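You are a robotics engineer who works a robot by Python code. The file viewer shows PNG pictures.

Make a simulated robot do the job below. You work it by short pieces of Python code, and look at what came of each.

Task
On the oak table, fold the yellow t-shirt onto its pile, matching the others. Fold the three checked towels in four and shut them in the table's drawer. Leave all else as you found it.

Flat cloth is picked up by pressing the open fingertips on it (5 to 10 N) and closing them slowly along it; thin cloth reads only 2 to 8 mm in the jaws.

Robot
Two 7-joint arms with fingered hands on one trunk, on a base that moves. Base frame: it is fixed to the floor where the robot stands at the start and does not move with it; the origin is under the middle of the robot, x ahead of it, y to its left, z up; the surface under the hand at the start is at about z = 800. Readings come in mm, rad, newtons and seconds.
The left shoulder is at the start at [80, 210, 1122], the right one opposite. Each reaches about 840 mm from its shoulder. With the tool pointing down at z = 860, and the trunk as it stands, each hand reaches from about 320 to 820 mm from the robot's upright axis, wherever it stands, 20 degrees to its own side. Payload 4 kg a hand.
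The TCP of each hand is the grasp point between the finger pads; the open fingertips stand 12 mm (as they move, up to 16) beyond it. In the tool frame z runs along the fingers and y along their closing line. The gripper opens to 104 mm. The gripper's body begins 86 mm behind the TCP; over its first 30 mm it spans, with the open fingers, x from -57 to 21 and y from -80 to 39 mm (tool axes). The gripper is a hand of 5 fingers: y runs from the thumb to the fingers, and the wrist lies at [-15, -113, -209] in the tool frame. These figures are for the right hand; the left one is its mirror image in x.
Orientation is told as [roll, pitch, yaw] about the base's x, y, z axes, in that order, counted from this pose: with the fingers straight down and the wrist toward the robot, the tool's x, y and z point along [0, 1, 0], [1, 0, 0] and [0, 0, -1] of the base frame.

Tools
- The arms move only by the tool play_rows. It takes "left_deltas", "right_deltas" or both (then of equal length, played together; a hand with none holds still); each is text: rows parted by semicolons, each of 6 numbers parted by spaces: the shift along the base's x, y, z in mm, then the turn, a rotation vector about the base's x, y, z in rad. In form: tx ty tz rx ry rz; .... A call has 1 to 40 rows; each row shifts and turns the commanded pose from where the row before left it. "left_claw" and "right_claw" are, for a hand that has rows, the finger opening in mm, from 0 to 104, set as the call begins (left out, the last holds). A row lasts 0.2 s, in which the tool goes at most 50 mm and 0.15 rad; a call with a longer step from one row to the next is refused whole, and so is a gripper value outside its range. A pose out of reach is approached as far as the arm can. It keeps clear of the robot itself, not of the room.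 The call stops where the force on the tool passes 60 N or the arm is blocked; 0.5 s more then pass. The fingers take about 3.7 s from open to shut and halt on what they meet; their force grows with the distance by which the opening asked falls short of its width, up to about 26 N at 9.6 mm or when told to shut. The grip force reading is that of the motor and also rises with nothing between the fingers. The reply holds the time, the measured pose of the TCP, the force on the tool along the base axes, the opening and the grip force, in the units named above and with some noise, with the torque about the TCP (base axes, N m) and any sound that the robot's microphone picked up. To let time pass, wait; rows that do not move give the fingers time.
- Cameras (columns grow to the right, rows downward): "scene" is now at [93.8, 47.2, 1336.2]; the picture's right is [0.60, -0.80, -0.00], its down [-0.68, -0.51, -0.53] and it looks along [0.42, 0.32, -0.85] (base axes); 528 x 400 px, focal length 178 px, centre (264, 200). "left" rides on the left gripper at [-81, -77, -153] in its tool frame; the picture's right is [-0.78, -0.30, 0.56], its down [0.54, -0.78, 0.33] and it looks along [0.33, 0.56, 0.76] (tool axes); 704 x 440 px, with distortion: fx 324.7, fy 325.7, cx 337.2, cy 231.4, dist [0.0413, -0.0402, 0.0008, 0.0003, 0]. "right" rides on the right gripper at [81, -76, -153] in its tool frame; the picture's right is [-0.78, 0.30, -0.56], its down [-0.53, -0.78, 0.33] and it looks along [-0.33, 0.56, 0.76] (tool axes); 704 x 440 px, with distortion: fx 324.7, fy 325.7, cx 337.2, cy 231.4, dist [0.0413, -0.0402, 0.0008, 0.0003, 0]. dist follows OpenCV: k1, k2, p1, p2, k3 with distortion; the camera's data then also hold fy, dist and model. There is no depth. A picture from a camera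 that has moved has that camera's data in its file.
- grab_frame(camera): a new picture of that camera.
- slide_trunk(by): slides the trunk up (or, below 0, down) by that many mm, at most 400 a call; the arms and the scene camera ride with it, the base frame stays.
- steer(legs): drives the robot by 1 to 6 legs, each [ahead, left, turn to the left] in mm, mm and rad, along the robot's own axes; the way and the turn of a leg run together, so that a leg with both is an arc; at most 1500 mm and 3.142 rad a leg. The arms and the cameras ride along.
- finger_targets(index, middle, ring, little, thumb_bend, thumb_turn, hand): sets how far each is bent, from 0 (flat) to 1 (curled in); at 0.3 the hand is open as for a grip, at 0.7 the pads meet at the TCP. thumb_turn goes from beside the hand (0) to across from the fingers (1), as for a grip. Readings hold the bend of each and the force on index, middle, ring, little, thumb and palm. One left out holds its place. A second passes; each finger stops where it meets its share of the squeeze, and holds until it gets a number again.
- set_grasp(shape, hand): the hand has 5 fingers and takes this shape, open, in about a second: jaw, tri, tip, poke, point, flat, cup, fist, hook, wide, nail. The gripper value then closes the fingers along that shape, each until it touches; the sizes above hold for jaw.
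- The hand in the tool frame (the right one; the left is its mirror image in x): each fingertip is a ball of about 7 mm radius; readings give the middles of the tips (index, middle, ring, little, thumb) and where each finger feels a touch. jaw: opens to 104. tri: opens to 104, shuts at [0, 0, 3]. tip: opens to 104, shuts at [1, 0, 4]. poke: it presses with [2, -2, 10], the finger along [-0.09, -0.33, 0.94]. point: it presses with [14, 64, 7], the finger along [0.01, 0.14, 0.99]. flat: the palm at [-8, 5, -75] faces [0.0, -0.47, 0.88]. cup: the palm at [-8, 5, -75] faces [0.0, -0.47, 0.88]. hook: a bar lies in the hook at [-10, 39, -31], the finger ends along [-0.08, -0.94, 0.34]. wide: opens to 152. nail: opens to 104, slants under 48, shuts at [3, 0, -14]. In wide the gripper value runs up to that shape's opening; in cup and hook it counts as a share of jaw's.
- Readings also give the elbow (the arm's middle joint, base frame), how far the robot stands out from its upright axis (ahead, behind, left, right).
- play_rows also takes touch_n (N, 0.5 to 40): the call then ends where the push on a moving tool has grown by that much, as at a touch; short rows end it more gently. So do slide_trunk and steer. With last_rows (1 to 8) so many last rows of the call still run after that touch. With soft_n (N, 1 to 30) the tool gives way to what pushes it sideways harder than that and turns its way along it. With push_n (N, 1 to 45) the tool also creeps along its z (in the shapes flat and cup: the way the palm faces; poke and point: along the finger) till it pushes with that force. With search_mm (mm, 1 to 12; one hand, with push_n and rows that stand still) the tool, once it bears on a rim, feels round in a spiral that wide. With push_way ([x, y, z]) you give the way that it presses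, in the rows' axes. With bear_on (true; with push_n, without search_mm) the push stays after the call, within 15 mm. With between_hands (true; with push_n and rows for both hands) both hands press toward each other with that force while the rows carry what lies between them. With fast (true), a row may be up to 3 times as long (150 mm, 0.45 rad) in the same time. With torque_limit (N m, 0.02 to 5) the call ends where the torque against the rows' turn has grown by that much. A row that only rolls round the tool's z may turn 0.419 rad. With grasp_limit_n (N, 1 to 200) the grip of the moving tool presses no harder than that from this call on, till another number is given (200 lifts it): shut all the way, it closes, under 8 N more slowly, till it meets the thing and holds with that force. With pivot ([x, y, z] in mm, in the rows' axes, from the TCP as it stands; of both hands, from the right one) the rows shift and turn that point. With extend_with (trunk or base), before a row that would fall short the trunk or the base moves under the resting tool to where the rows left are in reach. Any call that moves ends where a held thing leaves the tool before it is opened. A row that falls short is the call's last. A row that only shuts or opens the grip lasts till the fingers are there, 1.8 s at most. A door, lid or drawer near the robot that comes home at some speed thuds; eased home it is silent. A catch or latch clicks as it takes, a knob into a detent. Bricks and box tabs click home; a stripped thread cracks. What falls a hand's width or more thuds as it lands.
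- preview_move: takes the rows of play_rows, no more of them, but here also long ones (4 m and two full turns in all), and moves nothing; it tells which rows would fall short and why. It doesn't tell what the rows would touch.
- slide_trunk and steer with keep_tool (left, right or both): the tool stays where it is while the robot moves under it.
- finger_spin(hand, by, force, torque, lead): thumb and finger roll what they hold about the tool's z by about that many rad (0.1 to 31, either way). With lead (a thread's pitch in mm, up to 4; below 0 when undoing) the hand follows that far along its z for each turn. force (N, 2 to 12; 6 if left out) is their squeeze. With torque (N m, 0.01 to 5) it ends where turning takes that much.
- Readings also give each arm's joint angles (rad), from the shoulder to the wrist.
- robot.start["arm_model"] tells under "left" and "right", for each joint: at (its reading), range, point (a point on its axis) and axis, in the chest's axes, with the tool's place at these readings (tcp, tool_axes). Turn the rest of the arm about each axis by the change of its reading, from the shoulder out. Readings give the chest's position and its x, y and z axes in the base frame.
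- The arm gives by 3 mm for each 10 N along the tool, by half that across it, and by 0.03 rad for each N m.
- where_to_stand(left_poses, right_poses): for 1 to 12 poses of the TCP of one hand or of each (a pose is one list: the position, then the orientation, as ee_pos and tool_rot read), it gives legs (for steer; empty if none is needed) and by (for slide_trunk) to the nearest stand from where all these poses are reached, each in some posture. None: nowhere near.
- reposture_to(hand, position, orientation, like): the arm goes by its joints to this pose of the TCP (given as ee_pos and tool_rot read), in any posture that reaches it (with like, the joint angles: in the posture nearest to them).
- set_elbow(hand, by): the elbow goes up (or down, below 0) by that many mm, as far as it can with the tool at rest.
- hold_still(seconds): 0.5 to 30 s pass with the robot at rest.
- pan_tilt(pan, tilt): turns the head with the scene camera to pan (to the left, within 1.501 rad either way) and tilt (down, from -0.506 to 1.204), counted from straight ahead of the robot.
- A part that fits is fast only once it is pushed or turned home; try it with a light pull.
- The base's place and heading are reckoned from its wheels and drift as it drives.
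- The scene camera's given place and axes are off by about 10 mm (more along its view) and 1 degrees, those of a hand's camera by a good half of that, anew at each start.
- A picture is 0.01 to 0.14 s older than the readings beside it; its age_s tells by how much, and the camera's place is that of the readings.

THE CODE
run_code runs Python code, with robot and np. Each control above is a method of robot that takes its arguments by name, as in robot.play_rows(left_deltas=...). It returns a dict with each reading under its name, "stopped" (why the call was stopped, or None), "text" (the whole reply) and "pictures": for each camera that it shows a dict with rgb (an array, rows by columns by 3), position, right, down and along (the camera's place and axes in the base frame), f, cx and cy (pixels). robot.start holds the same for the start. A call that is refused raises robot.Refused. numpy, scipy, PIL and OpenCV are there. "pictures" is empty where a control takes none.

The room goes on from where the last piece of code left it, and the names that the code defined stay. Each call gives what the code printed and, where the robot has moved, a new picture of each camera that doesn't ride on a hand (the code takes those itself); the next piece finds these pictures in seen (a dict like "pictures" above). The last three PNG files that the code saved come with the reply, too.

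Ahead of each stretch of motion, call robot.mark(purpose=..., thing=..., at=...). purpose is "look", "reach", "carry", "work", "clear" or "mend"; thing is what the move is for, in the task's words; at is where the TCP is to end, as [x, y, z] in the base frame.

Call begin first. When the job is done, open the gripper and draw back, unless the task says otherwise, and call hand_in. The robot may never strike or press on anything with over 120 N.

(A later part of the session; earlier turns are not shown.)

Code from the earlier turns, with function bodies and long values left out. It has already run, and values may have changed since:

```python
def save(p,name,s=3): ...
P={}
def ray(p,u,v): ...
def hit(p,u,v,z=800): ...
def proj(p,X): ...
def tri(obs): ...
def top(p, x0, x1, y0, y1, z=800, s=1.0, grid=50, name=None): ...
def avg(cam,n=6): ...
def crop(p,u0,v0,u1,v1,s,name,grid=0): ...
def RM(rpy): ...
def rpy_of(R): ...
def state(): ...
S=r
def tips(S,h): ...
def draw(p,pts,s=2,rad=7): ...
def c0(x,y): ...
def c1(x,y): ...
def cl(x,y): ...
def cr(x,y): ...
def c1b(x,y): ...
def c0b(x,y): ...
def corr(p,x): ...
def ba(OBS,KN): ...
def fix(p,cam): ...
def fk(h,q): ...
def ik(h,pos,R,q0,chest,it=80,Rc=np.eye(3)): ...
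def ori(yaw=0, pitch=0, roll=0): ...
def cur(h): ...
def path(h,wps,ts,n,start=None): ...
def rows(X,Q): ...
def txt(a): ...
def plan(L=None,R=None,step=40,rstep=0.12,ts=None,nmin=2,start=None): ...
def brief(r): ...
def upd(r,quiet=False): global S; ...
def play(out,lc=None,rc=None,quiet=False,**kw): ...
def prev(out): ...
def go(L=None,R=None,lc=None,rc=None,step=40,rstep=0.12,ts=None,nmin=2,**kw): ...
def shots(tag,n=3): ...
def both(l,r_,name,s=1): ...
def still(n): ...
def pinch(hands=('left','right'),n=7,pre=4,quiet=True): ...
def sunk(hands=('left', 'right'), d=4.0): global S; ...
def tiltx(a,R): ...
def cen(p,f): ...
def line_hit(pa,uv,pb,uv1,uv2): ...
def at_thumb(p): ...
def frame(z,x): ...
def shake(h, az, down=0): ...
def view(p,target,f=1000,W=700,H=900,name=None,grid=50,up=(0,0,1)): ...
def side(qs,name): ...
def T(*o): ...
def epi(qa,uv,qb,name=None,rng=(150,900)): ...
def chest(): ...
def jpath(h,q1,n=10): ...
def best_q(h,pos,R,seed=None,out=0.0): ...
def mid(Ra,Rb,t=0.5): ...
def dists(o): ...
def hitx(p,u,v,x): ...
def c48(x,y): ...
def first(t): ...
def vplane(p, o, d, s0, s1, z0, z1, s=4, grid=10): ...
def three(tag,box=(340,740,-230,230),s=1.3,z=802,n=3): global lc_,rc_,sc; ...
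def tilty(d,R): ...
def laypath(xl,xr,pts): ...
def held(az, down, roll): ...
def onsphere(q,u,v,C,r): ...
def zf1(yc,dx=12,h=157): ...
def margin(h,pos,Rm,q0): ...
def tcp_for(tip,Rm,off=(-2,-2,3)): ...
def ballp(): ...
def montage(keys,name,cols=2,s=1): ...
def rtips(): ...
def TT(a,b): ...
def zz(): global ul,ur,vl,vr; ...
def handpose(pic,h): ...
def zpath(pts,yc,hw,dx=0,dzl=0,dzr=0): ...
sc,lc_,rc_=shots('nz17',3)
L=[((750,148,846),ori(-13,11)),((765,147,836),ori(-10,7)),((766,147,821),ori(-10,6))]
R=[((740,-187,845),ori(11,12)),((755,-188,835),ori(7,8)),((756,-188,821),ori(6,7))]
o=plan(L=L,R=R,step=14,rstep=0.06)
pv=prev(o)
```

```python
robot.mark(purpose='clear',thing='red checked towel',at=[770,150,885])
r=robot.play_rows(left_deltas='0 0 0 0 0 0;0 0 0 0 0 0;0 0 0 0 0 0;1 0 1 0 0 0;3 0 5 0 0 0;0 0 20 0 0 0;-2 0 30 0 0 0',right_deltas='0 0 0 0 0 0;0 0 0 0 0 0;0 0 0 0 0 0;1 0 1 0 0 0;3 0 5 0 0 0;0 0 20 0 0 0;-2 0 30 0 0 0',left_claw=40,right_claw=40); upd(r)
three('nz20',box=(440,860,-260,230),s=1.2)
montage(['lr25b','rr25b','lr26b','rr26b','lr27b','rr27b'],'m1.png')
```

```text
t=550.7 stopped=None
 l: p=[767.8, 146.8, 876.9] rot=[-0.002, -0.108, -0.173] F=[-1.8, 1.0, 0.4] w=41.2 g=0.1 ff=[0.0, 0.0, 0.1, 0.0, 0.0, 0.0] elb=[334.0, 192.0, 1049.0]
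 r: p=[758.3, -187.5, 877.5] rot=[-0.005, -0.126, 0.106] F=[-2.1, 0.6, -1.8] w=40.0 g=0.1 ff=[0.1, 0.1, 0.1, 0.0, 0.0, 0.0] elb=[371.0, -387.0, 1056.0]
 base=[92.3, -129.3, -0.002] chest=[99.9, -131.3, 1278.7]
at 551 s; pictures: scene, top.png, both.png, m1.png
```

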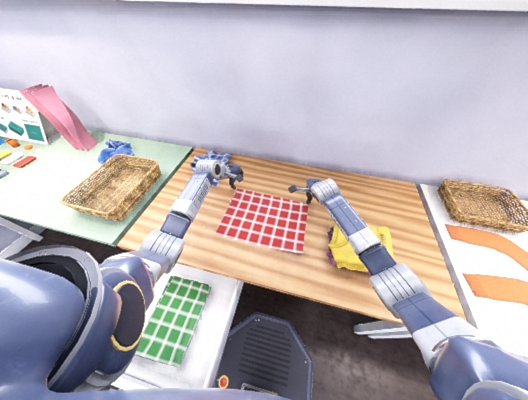

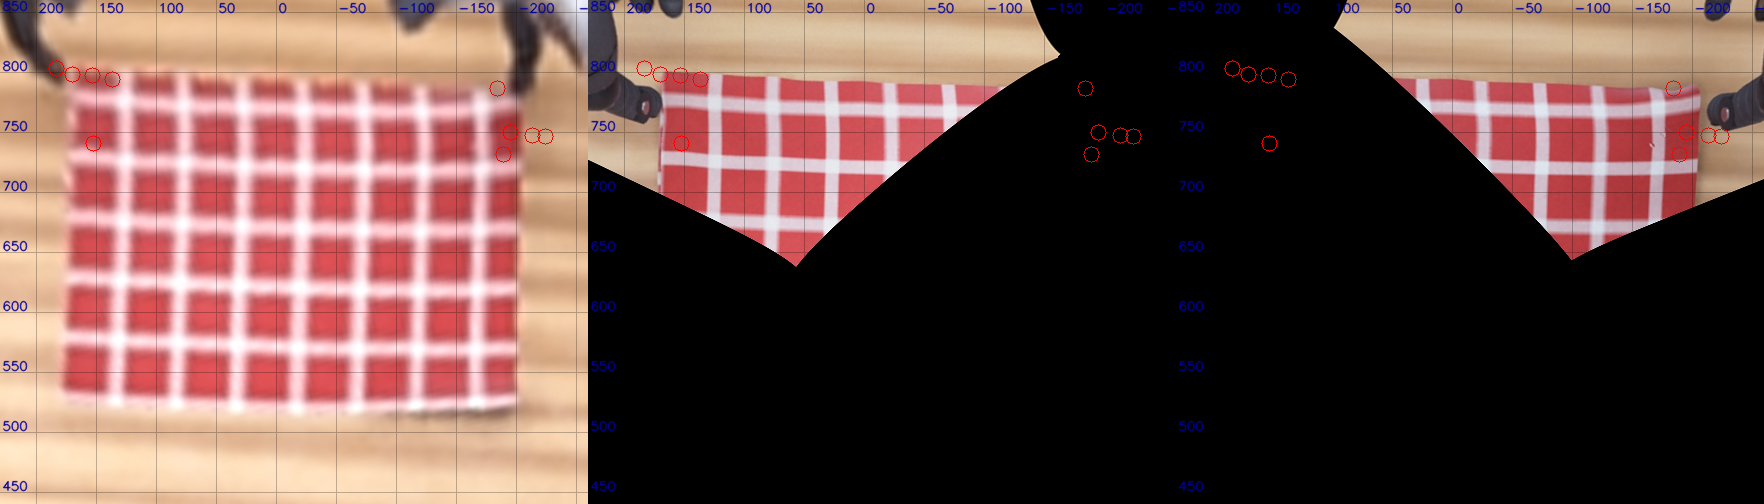

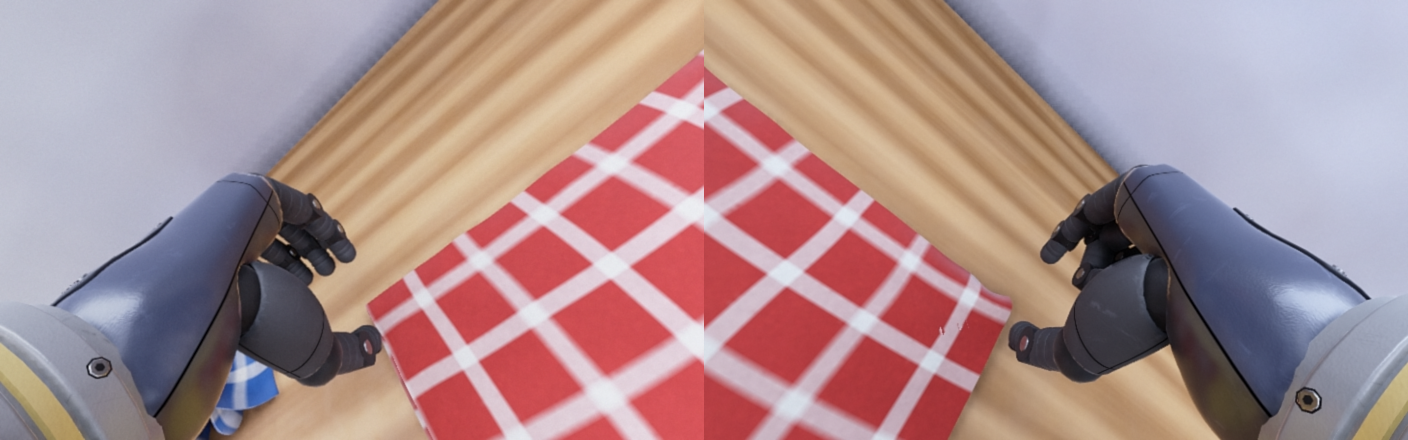

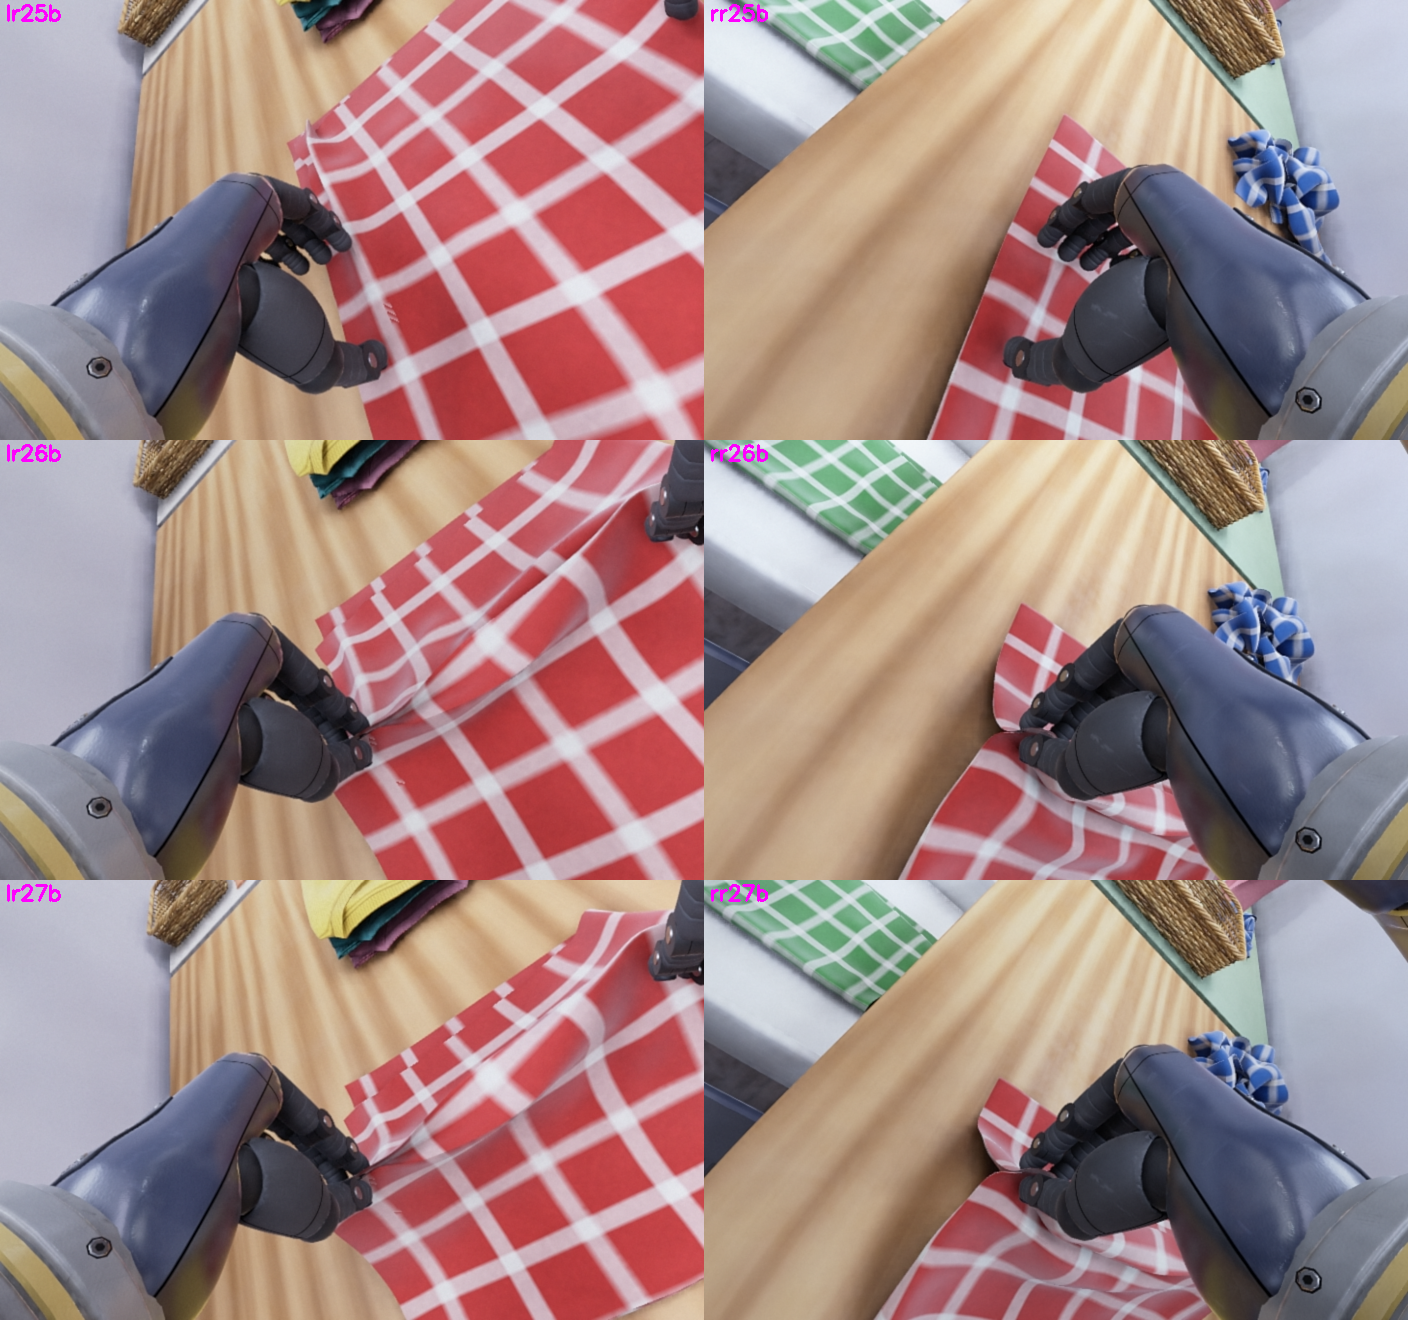

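```python
ks=['49','c2a','c2b','c2c','c2d','c2e','c2f','c2g','c2h0','c2h']
for k in ks:
    pl,Rl=handpose(P['l'+k],'left'); pr,Rr=handpose(P['r'+k],'right')
    print(k,'L',pl.round(),Rl[:,2].round(3),Rl[:,1].round(2),'R',pr.round(),Rr[:,2].round(3),Rr[:,1].round(2))
montage(['l'+k for k in ks],'m1.png',cols=3,s=0.85)
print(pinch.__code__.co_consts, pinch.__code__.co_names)
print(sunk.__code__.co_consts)
```

```text
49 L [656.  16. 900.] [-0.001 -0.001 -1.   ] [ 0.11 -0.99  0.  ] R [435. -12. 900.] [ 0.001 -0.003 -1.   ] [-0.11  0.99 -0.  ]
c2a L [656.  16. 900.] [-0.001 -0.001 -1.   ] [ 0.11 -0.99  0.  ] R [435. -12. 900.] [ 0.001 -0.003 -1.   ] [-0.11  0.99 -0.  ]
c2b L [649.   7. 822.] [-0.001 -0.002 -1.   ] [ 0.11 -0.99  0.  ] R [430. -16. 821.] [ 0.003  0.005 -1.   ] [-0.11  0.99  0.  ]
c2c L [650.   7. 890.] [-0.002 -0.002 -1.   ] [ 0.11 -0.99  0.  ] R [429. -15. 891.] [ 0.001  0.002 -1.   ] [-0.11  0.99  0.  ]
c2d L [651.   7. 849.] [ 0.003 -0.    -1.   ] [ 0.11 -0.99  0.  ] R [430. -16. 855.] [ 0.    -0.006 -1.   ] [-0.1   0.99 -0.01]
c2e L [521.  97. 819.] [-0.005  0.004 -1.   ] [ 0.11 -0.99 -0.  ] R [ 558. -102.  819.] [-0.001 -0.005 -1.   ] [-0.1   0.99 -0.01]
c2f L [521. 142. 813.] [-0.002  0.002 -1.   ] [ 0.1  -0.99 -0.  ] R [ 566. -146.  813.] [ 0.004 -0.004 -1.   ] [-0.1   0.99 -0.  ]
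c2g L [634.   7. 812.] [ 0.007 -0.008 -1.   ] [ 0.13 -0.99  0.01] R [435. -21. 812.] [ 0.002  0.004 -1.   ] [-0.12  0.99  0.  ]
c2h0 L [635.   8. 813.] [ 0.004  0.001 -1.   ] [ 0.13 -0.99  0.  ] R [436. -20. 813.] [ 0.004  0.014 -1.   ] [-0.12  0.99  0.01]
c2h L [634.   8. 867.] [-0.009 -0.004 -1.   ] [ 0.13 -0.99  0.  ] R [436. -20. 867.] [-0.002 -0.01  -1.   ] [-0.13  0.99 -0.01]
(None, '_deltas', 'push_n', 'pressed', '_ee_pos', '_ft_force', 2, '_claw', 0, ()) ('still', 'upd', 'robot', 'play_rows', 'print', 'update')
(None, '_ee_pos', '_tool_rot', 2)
at 551 s; pictures: m1.png
```

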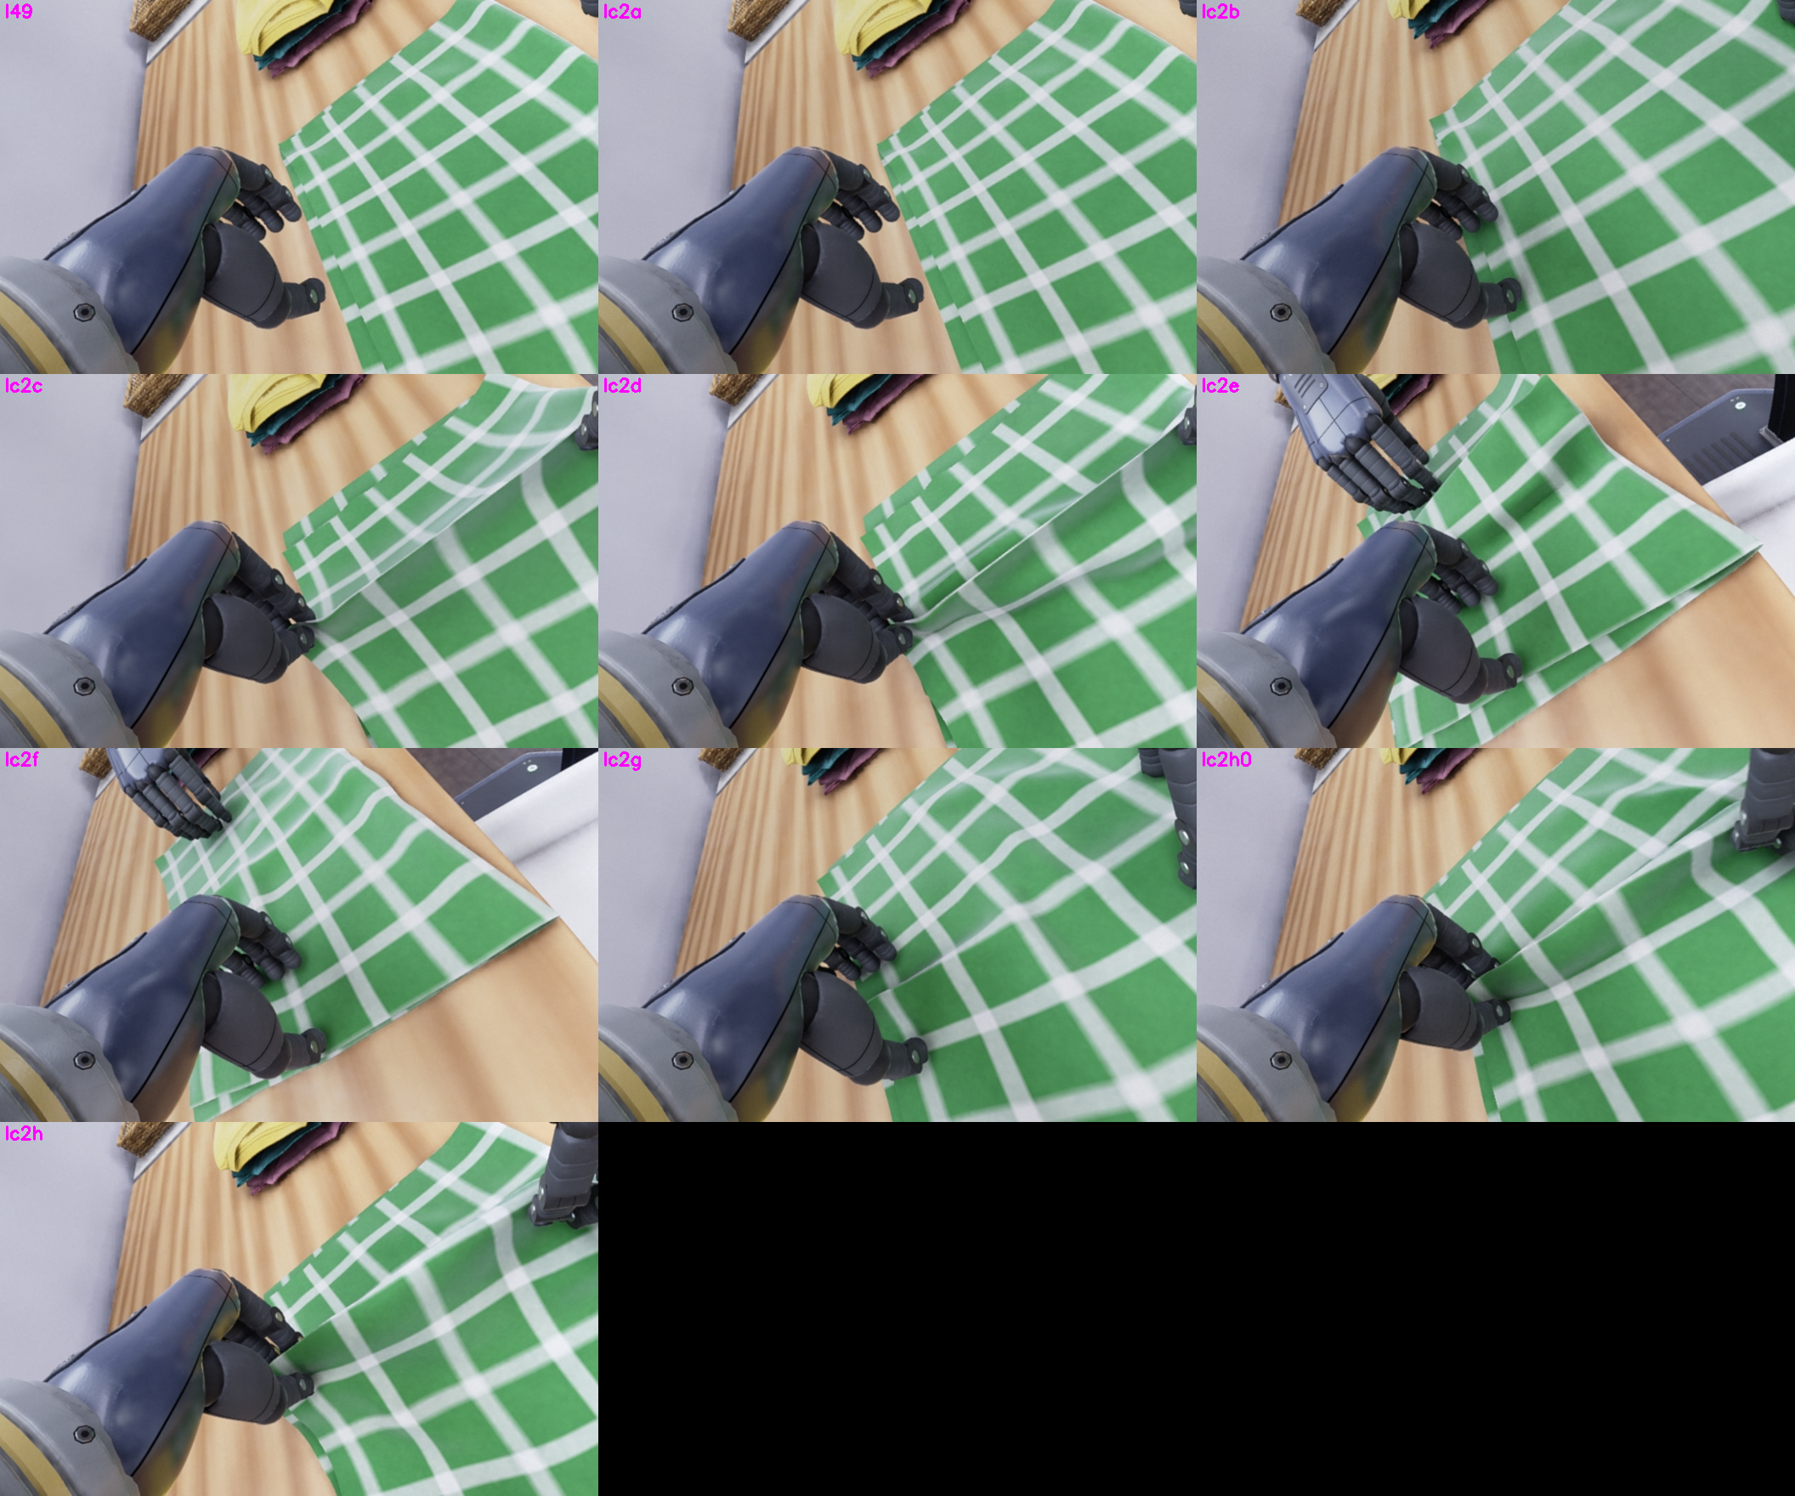

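```python
robot.mark(purpose='reach',thing='red checked towel: mid-line for the second fold',at=[545,-13,832])
upd(robot.set_grasp(shape='jaw',hand='right'),quiet=True)
upd(robot.steer(legs=[[70,-14,0]]),quiet=True); print(S['robot x, y, heading'],S['chest position'])
pL,RL=cur('left'); pR,RR=cur('right'); print(pL,pR)
RA_L=ori(-91,0); RA_R=ori(89,0)
o=plan(L=[((800,85,900),ori(-50,4)),((755,0,880),ori(-85,0)),((748,-16,858),RA_L)],R=[((690,-150,905),ori(40,5)),((570,-45,885),ori(80,0)),((545,-13,834),RA_R)],step=32,rstep=0.11)
pv=prev(o); print(dists(o).round())
```

```text
[164.9, -145.2, -0.005] [170.9, -145.2, 1278.7]
[838.6 132.7 876.6] [ 828.7 -201.7  877.2]
preview 16 rows: every row is in reach
left fingertips at the last pose, as now bent (base frame): [[741.0, -43.0, 854.0], [758.0, -43.0, 854.0], [775.0, -43.0, 858.0], [789.0, -47.0, 871.0], [748.0, 12.0, 855.0]]
right fingertips at the last pose, as now bent (base frame): [[540.0, 46.0, 832.0], [557.0, 46.0, 831.0], [573.0, 46.0, 835.0], [589.0, 41.0, 853.0], [544.0, -73.0, 834.0]]
[332. 325. 314. 301. 287. 273. 258. 242. 223. 206. 194. 189. 191. 197. 202. 204.]
at 553 s; pictures: scene
```

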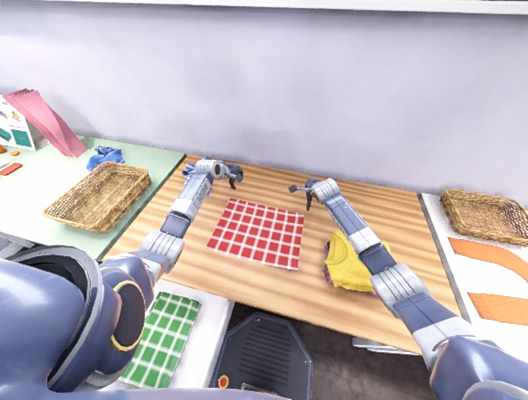

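```python
if 'every row is in reach' in pv['text']: play(o,lc=50,rc=60)
three('nz21',box=(460,860,-260,230),s=1.2)
```

```text
t=559.2 stopped=None
 l: p=[747.9, -15.6, 857.9] rot=[0.0, -0.002, -1.585] F=[-0.2, 0.2, 0.6] w=49.0 g=0.1 ff=[0.0, 0.0, 0.0, 0.0, 0.0, 0.1] elb=[465.0, 146.0, 1089.0]
 r: p=[544.6, -12.3, 834.0] rot=[-0.002, 0.0, 1.552] F=[-0.3, 0.3, -0.8] w=59.9 g=0.1 ff=[0.1, 0.0, 0.0, 0.0, 0.0, 0.1] elb=[413.0, -392.0, 1032.0]
 base=[164.7, -145.3, -0.005] chest=[170.1, -145.2, 1279.1]
at 559 s; pictures: scene, top.png, both.png
```

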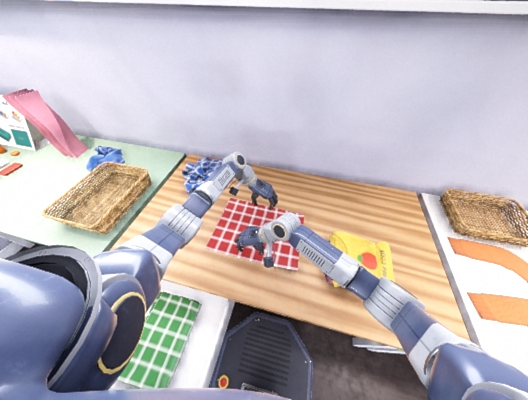

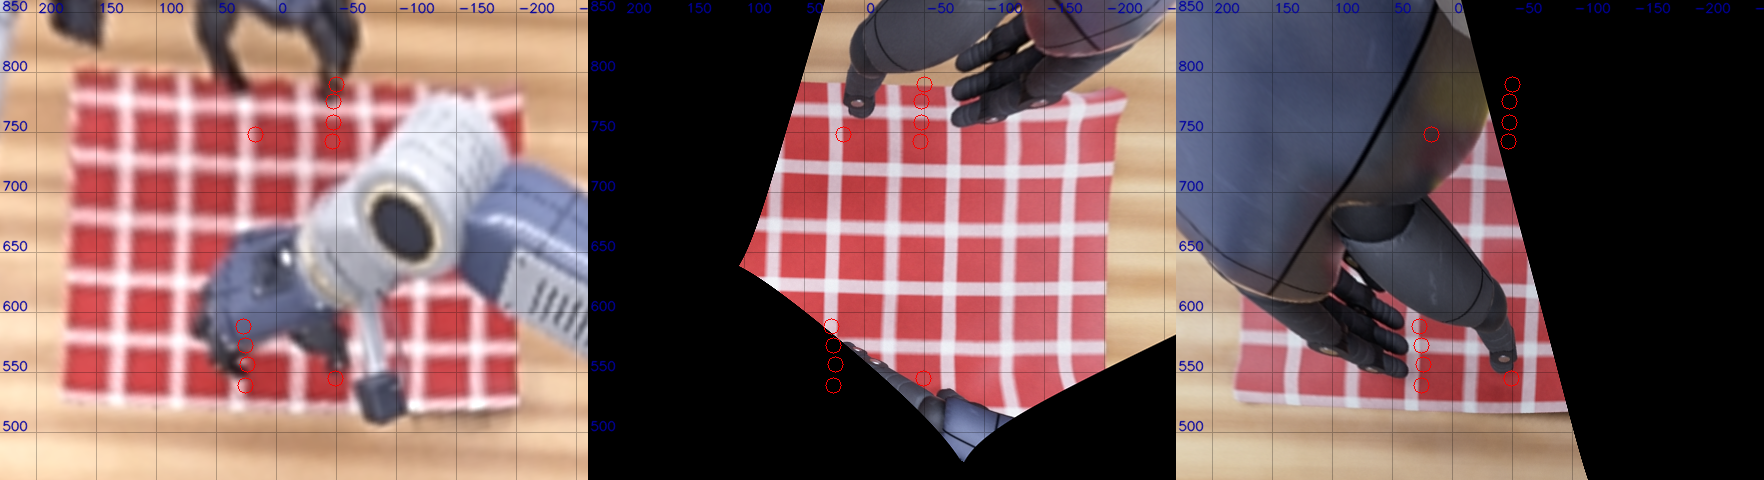

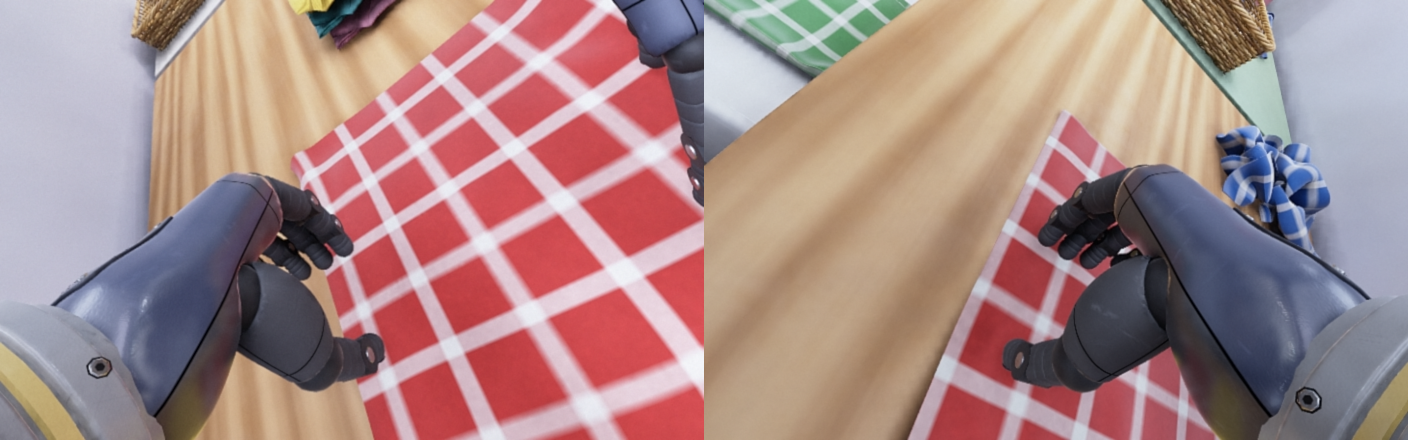

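```python
robot.mark(purpose='work',thing='red checked towel: second fold, near pinch',at=[541,-14,862])
o=plan(R=[((541,-14,818),RA_R)],step=10); play(o,quiet=True)
pinch(('right',),n=9,pre=7)
print(S['right_ee_pos'],S['right_grip_width'],S['right_grasp_force'])
sunk(('right',))
p,_=cur('right'); print(p)
o=plan(R=[((541,-14,862),RA_R)],step=12); play(o)
three('nz22',box=(460,860,-260,230),s=1.2)
```

```text
pressed [([541.7, -13.4, 812.2], [0.5, 0.0, 9.4])]
t=565.9 stopped=None
 l: p=[747.5, -16.2, 858.3] rot=[0.0, 0.0, -1.585] F=[-0.1, 0.3, 0.6] w=49.0 g=0.1 ff=[0.0, 0.0, 0.0, 0.0, 0.0, 0.0] elb=[466.0, 145.0, 1089.0]
 r: p=[542.4, -14.4, 812.7] rot=[-0.002, 0.0, 1.557] F=[-1.0, -2.6, 9.9] w=0.0 g=25.6 ff=[0.0, 0.1, 0.0, 0.0, 0.1, 0.0] elb=[406.0, -391.0, 1028.0]
 base=[164.8, -145.3, -0.005] chest=[169.2, -145.9, 1279.2]
[542.4, -14.4, 812.7] 0.0 25.6
[542.408 -14.4   808.7  ]
t=567.4 stopped=None
 l: p=[747.9, -15.8, 858.3] rot=[0.0, 0.0, -1.585] F=[-0.7, -0.3, 0.5] w=49.0 g=0.0 ff=[0.0, 0.1, 0.0, 0.0, 0.0, 0.0] elb=[465.0, 146.0, 1089.0]
 r: p=[539.9, -13.3, 861.3] rot=[0.007, 0.002, 1.548] F=[-1.4, -1.3, -2.2] w=0.0 g=26.0 ff=[0.0, 0.0, 0.0, 0.0, 0.0, 0.0] elb=[416.0, -394.0, 1034.0]
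 base=[164.7, -145.2, -0.005] chest=[170.0, -145.2, 1279.0]
at 568 s; pictures: scene, top.png, both.png
```

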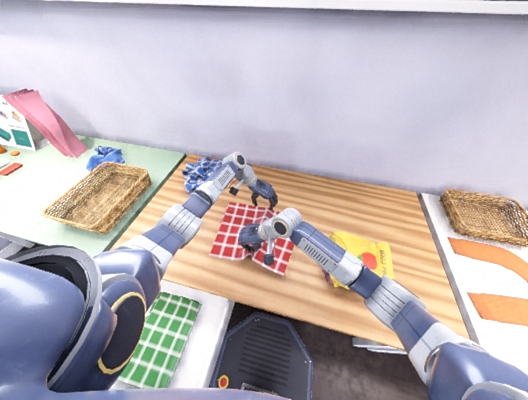

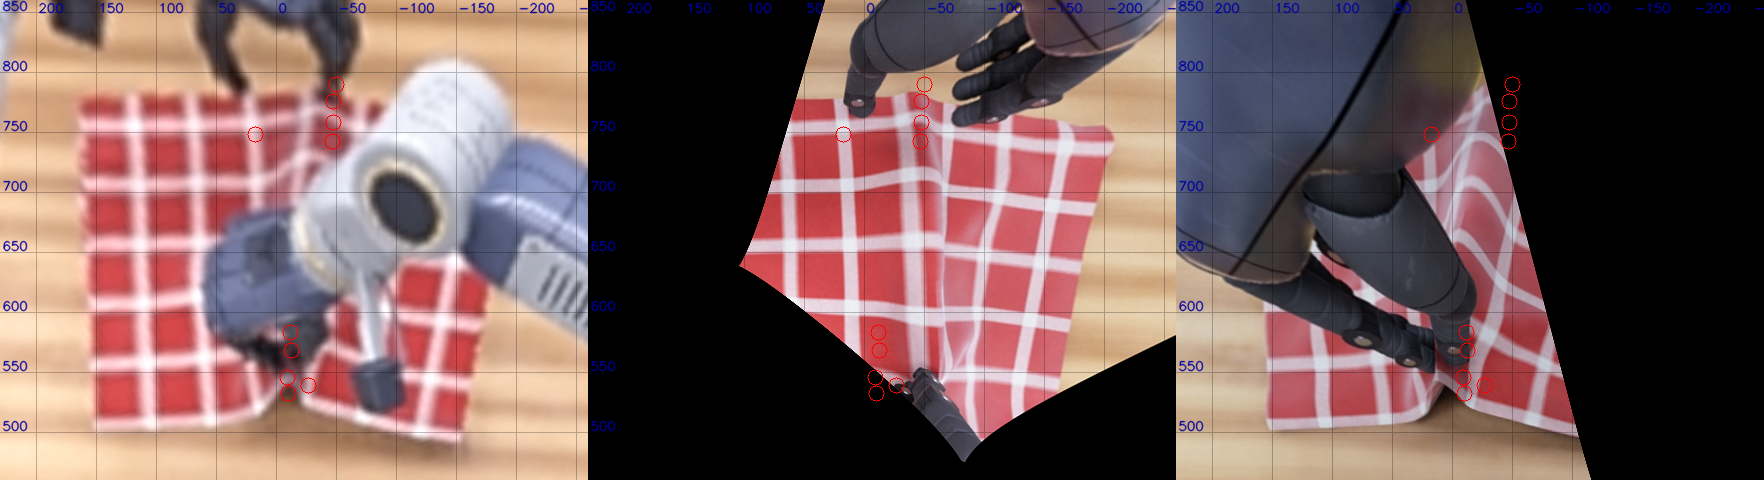

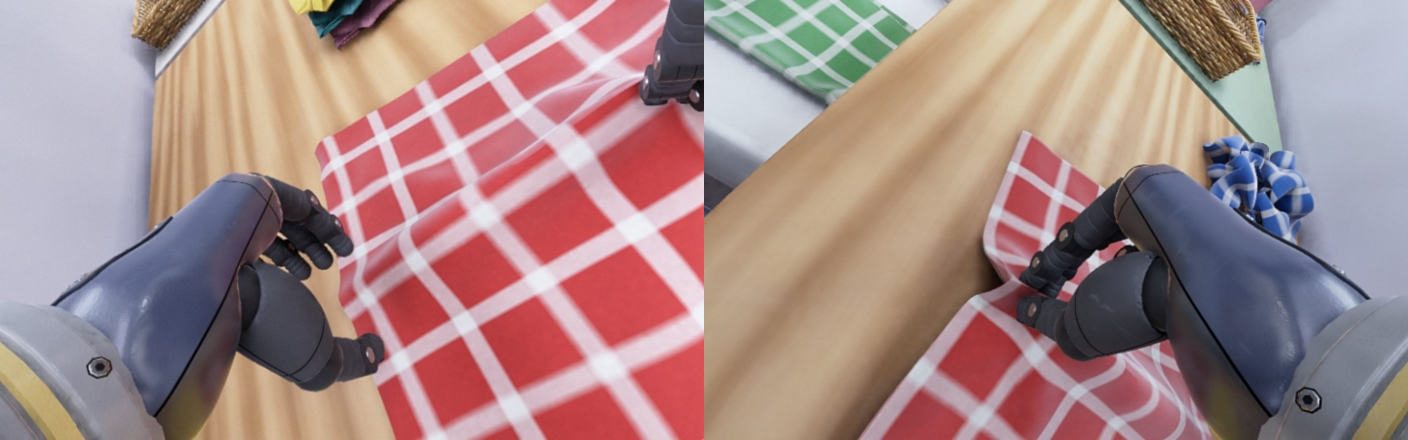

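```python
robot.mark(purpose='work',thing='red checked towel: second fold, far pinch',at=[728,-17,862])
RA_L2=tiltx(1.5,ori(-92,0))
print((RA_L2@np.array([0,37,4])).round(1),(RA_L2@np.array([0,-37,3])).round(1))
o=plan(L=[((729,-17,835),RA_L2),((728,-17,818),RA_L2)],step=12); play(o,lc=60,quiet=True)
upd(robot.play_rows(left_deltas=txt(still(7)) if not isinstance(still(7),str) else still(7),push_n=9))
print(tips(S,'left').round())
three('nz23',box=(460,860,-260,230),s=1.2)
```

```text
[ -1.3 -36.9  -5. ] [ 1.3 37.  -2. ]
t=571.2 stopped=None
 l: p=[728.6, -17.6, 812.9] rot=[0.0, 0.007, -1.606] F=[-1.5, 1.2, 8.7] w=59.2 g=0.1 ff=[0.0, 0.0, 0.1, 0.0, 0.1, 0.1] elb=[452.0, 140.0, 1073.0]
 r: p=[539.6, -13.4, 861.0] rot=[0.007, 0.002, 1.548] F=[-1.3, -1.3, -2.6] w=0.0 g=25.6 ff=[0.0, 0.0, 0.0, 0.0, 0.0, 0.0] elb=[416.0, -393.0, 1035.0]
 base=[164.7, -145.2, -0.005] chest=[168.6, -145.3, 1279.2]
[[722. -54. 809.]
 [738. -55. 808.]
 [756. -57. 812.]
 [770. -59. 824.]
 [729.  21. 810.]]
at 572 s; pictures: scene, top.png, both.png
```

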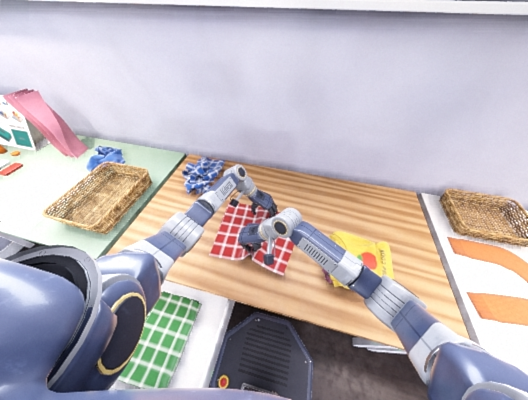

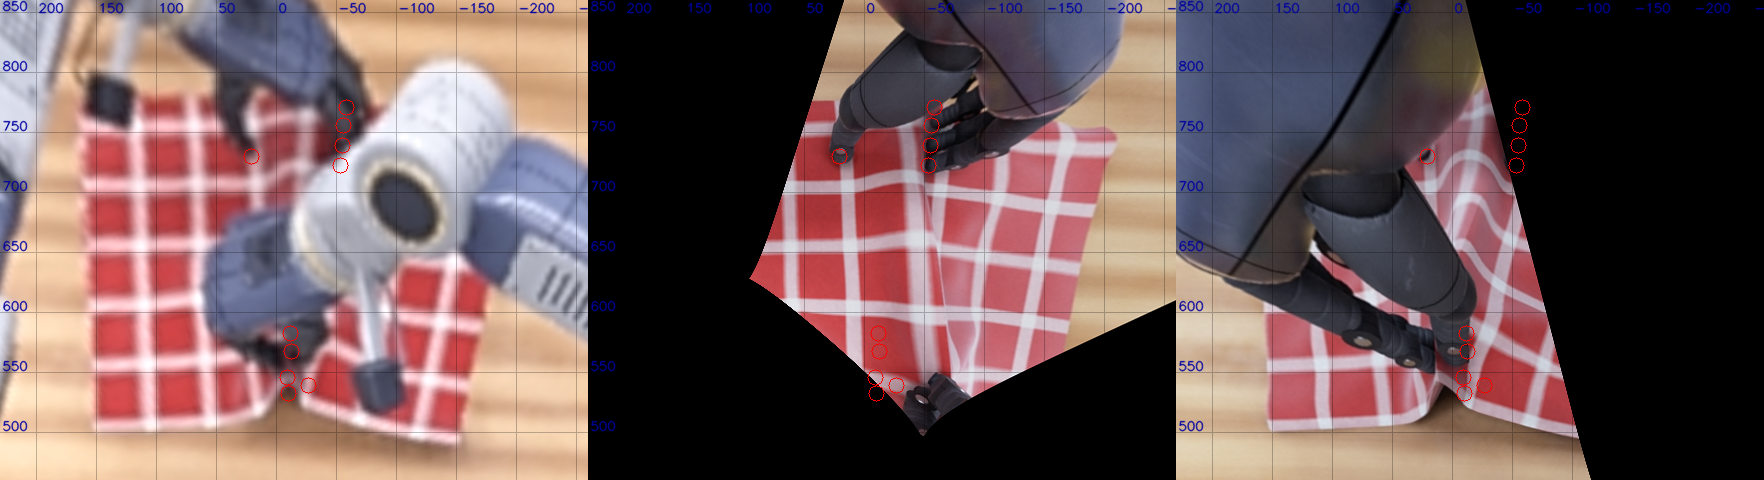

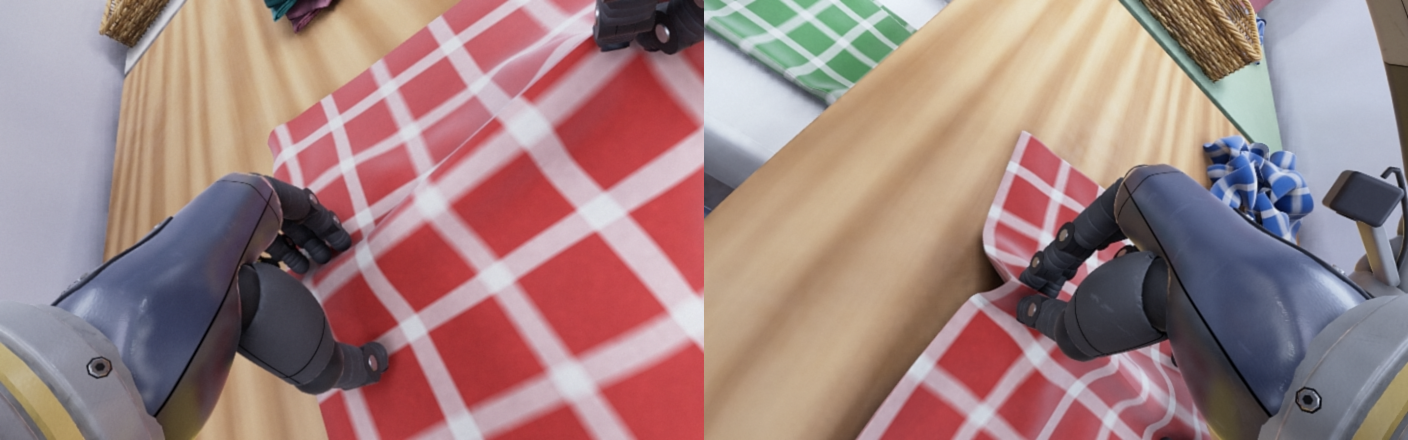

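```python
upd(robot.play_rows(left_deltas=still(2) if isinstance(still(2),str) else txt(still(2)),push_n=9,left_claw=0))
if S['left_grip_width']>8 or S['left_grasp_force']<20:
    upd(robot.play_rows(left_deltas=still(3) if isinstance(still(3),str) else txt(still(3))))
sc,lc_,rc_=shots('nz24',2); l0=lc_
sunk(('left',))
o=plan(L=[((728,-17,862),ori(-91,0))],step=12); play(o)
three('nz25',box=(460,860,-260,230),s=1.2)
both(l0,lc_,'b2.png',1)
```

```text
t=578.0 stopped=None
 l: p=[729.5, -18.6, 812.3] rot=[0.002, 0.014, -1.604] F=[0.0, -0.8, 7.3] w=1.7 g=25.9 ff=[0.0, 0.0, 0.1, 0.1, 0.1, 0.0] elb=[453.0, 139.0, 1073.0]
 r: p=[539.8, -13.7, 861.2] rot=[0.007, 0.002, 1.548] F=[-1.7, -1.2, -2.1] w=0.0 g=25.6 ff=[0.0, 0.0, 0.0, 0.0, 0.0, 0.1] elb=[416.0, -393.0, 1035.0]
 base=[164.8, -145.3, -0.005] chest=[169.1, -145.7, 1279.1]
t=580.0 stopped=None
 l: p=[725.9, -15.7, 862.0] rot=[0.0, 0.011, -1.597] F=[-1.6, -0.2, -0.4] w=1.4 g=26.5 ff=[0.0, 0.0, 0.1, 0.0, 0.1, 0.0] elb=[446.0, 153.0, 1072.0]
 r: p=[539.9, -13.4, 861.1] rot=[0.007, 0.002, 1.548] F=[-1.1, 0.3, -2.2] w=0.0 g=25.6 ff=[0.0, 0.0, 0.0, 0.0, 0.0, 0.0] elb=[416.0, -393.0, 1034.0]
 base=[164.7, -145.2, -0.005] chest=[169.9, -145.3, 1279.1]
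at 581 s; pictures: scene, top.png, both.png, b2.png
```

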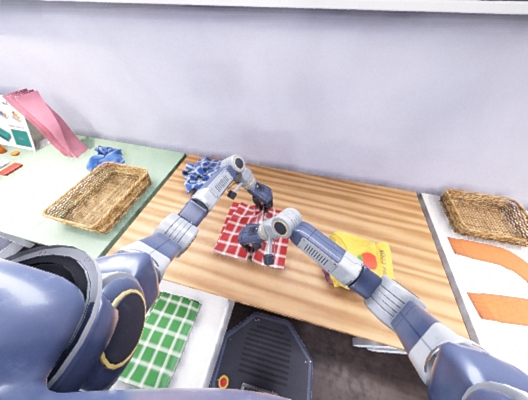

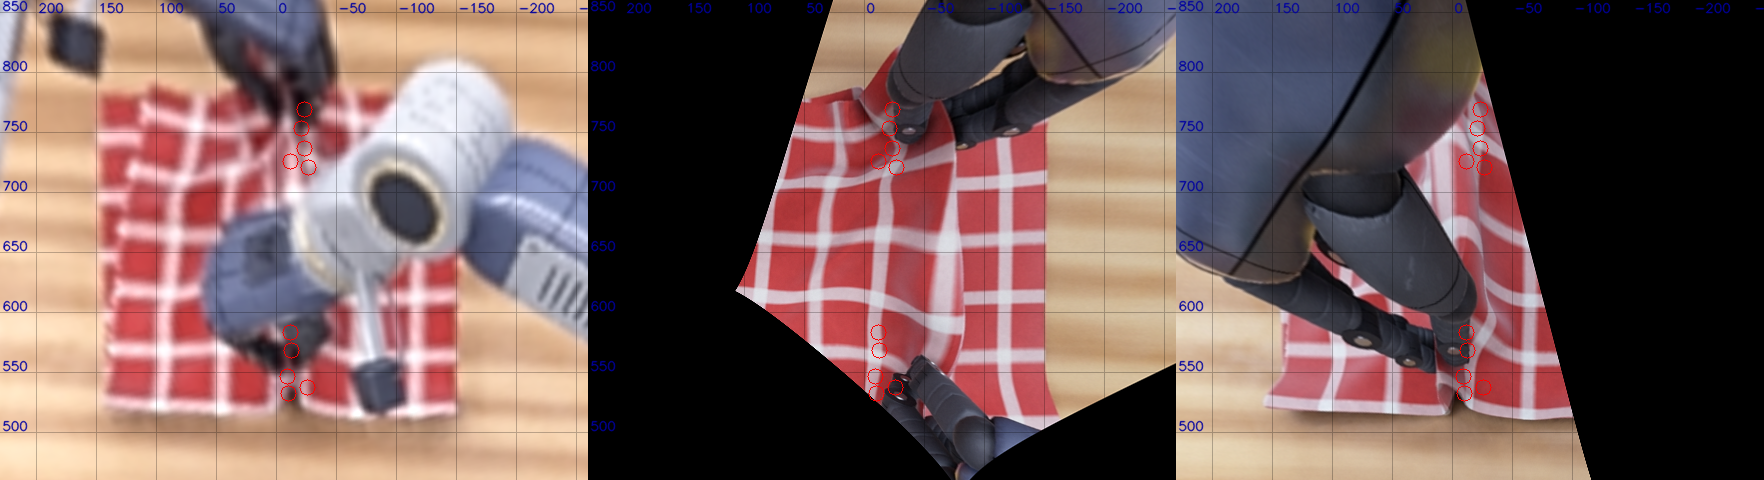

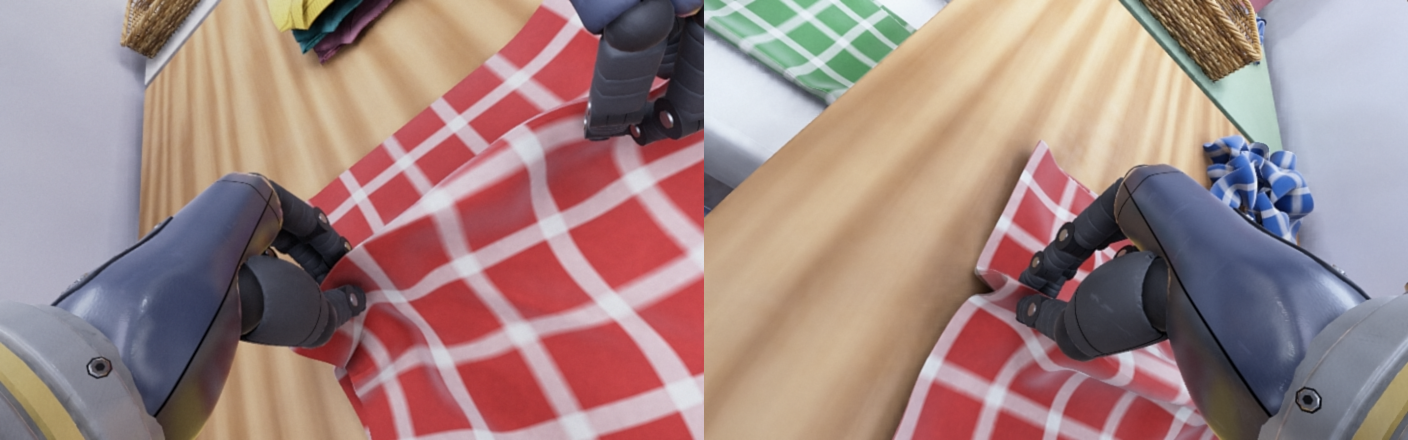

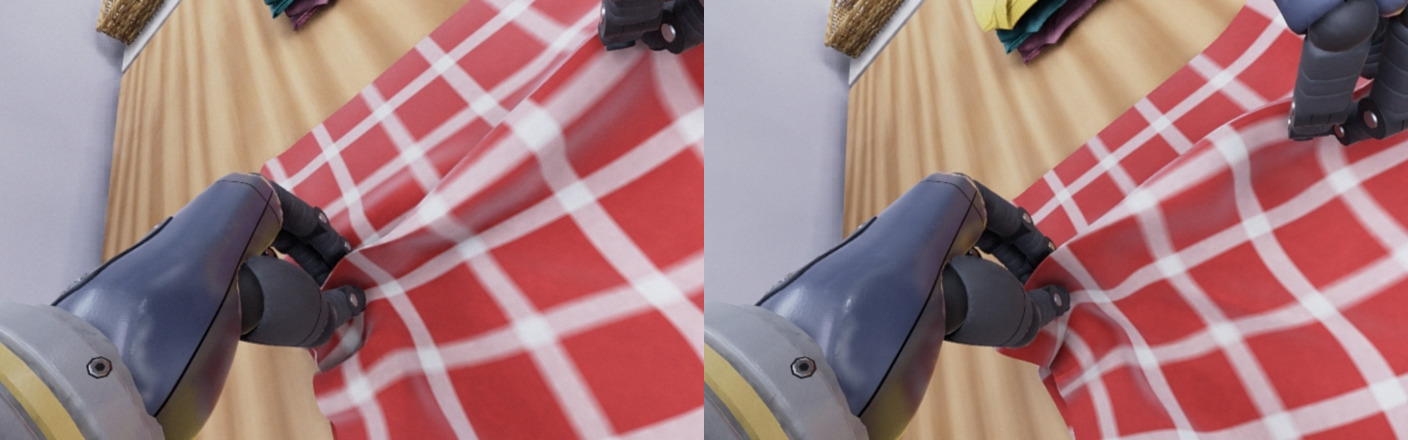

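```python
robot.mark(purpose='mend',thing='red checked towel: lower layer missed the far pinch',at=[728,-17,813])
o=plan(L=[((728,-17,817),RA_L2)],step=12); play(o,quiet=True)
ST=lambda n: '; '.join(['0 0 0 0 0 0']*n)
upd(robot.play_rows(left_deltas=ST(5),push_n=8))
sc,lc_,rc_=shots('nz26',2); l0=lc_
a=top(sc,460,860,-260,230,z=802,s=1.5,grid=50,name='t1.png')
both(lc_,rc_,'both.png',1)
```

```text
t=583.5 stopped=None
 l: p=[728.3, -16.7, 813.7] rot=[-0.005, 0.023, -1.604] F=[-2.6, 1.5, 9.4] w=1.4 g=26.2 ff=[0.0, 0.0, 0.0, 0.0, 0.0, 0.0] elb=[452.0, 138.0, 1072.0]
 r: p=[539.7, -13.4, 861.0] rot=[0.007, 0.002, 1.548] F=[0.2, 1.1, 0.1] w=0.0 g=25.8 ff=[0.0, 0.0, 0.0, 0.1, 0.0, 0.0] elb=[416.0, -393.0, 1035.0]
 base=[164.7, -145.2, -0.005] chest=[168.9, -145.3, 1279.2]
at 584 s; pictures: scene, t1.png, both.png
```

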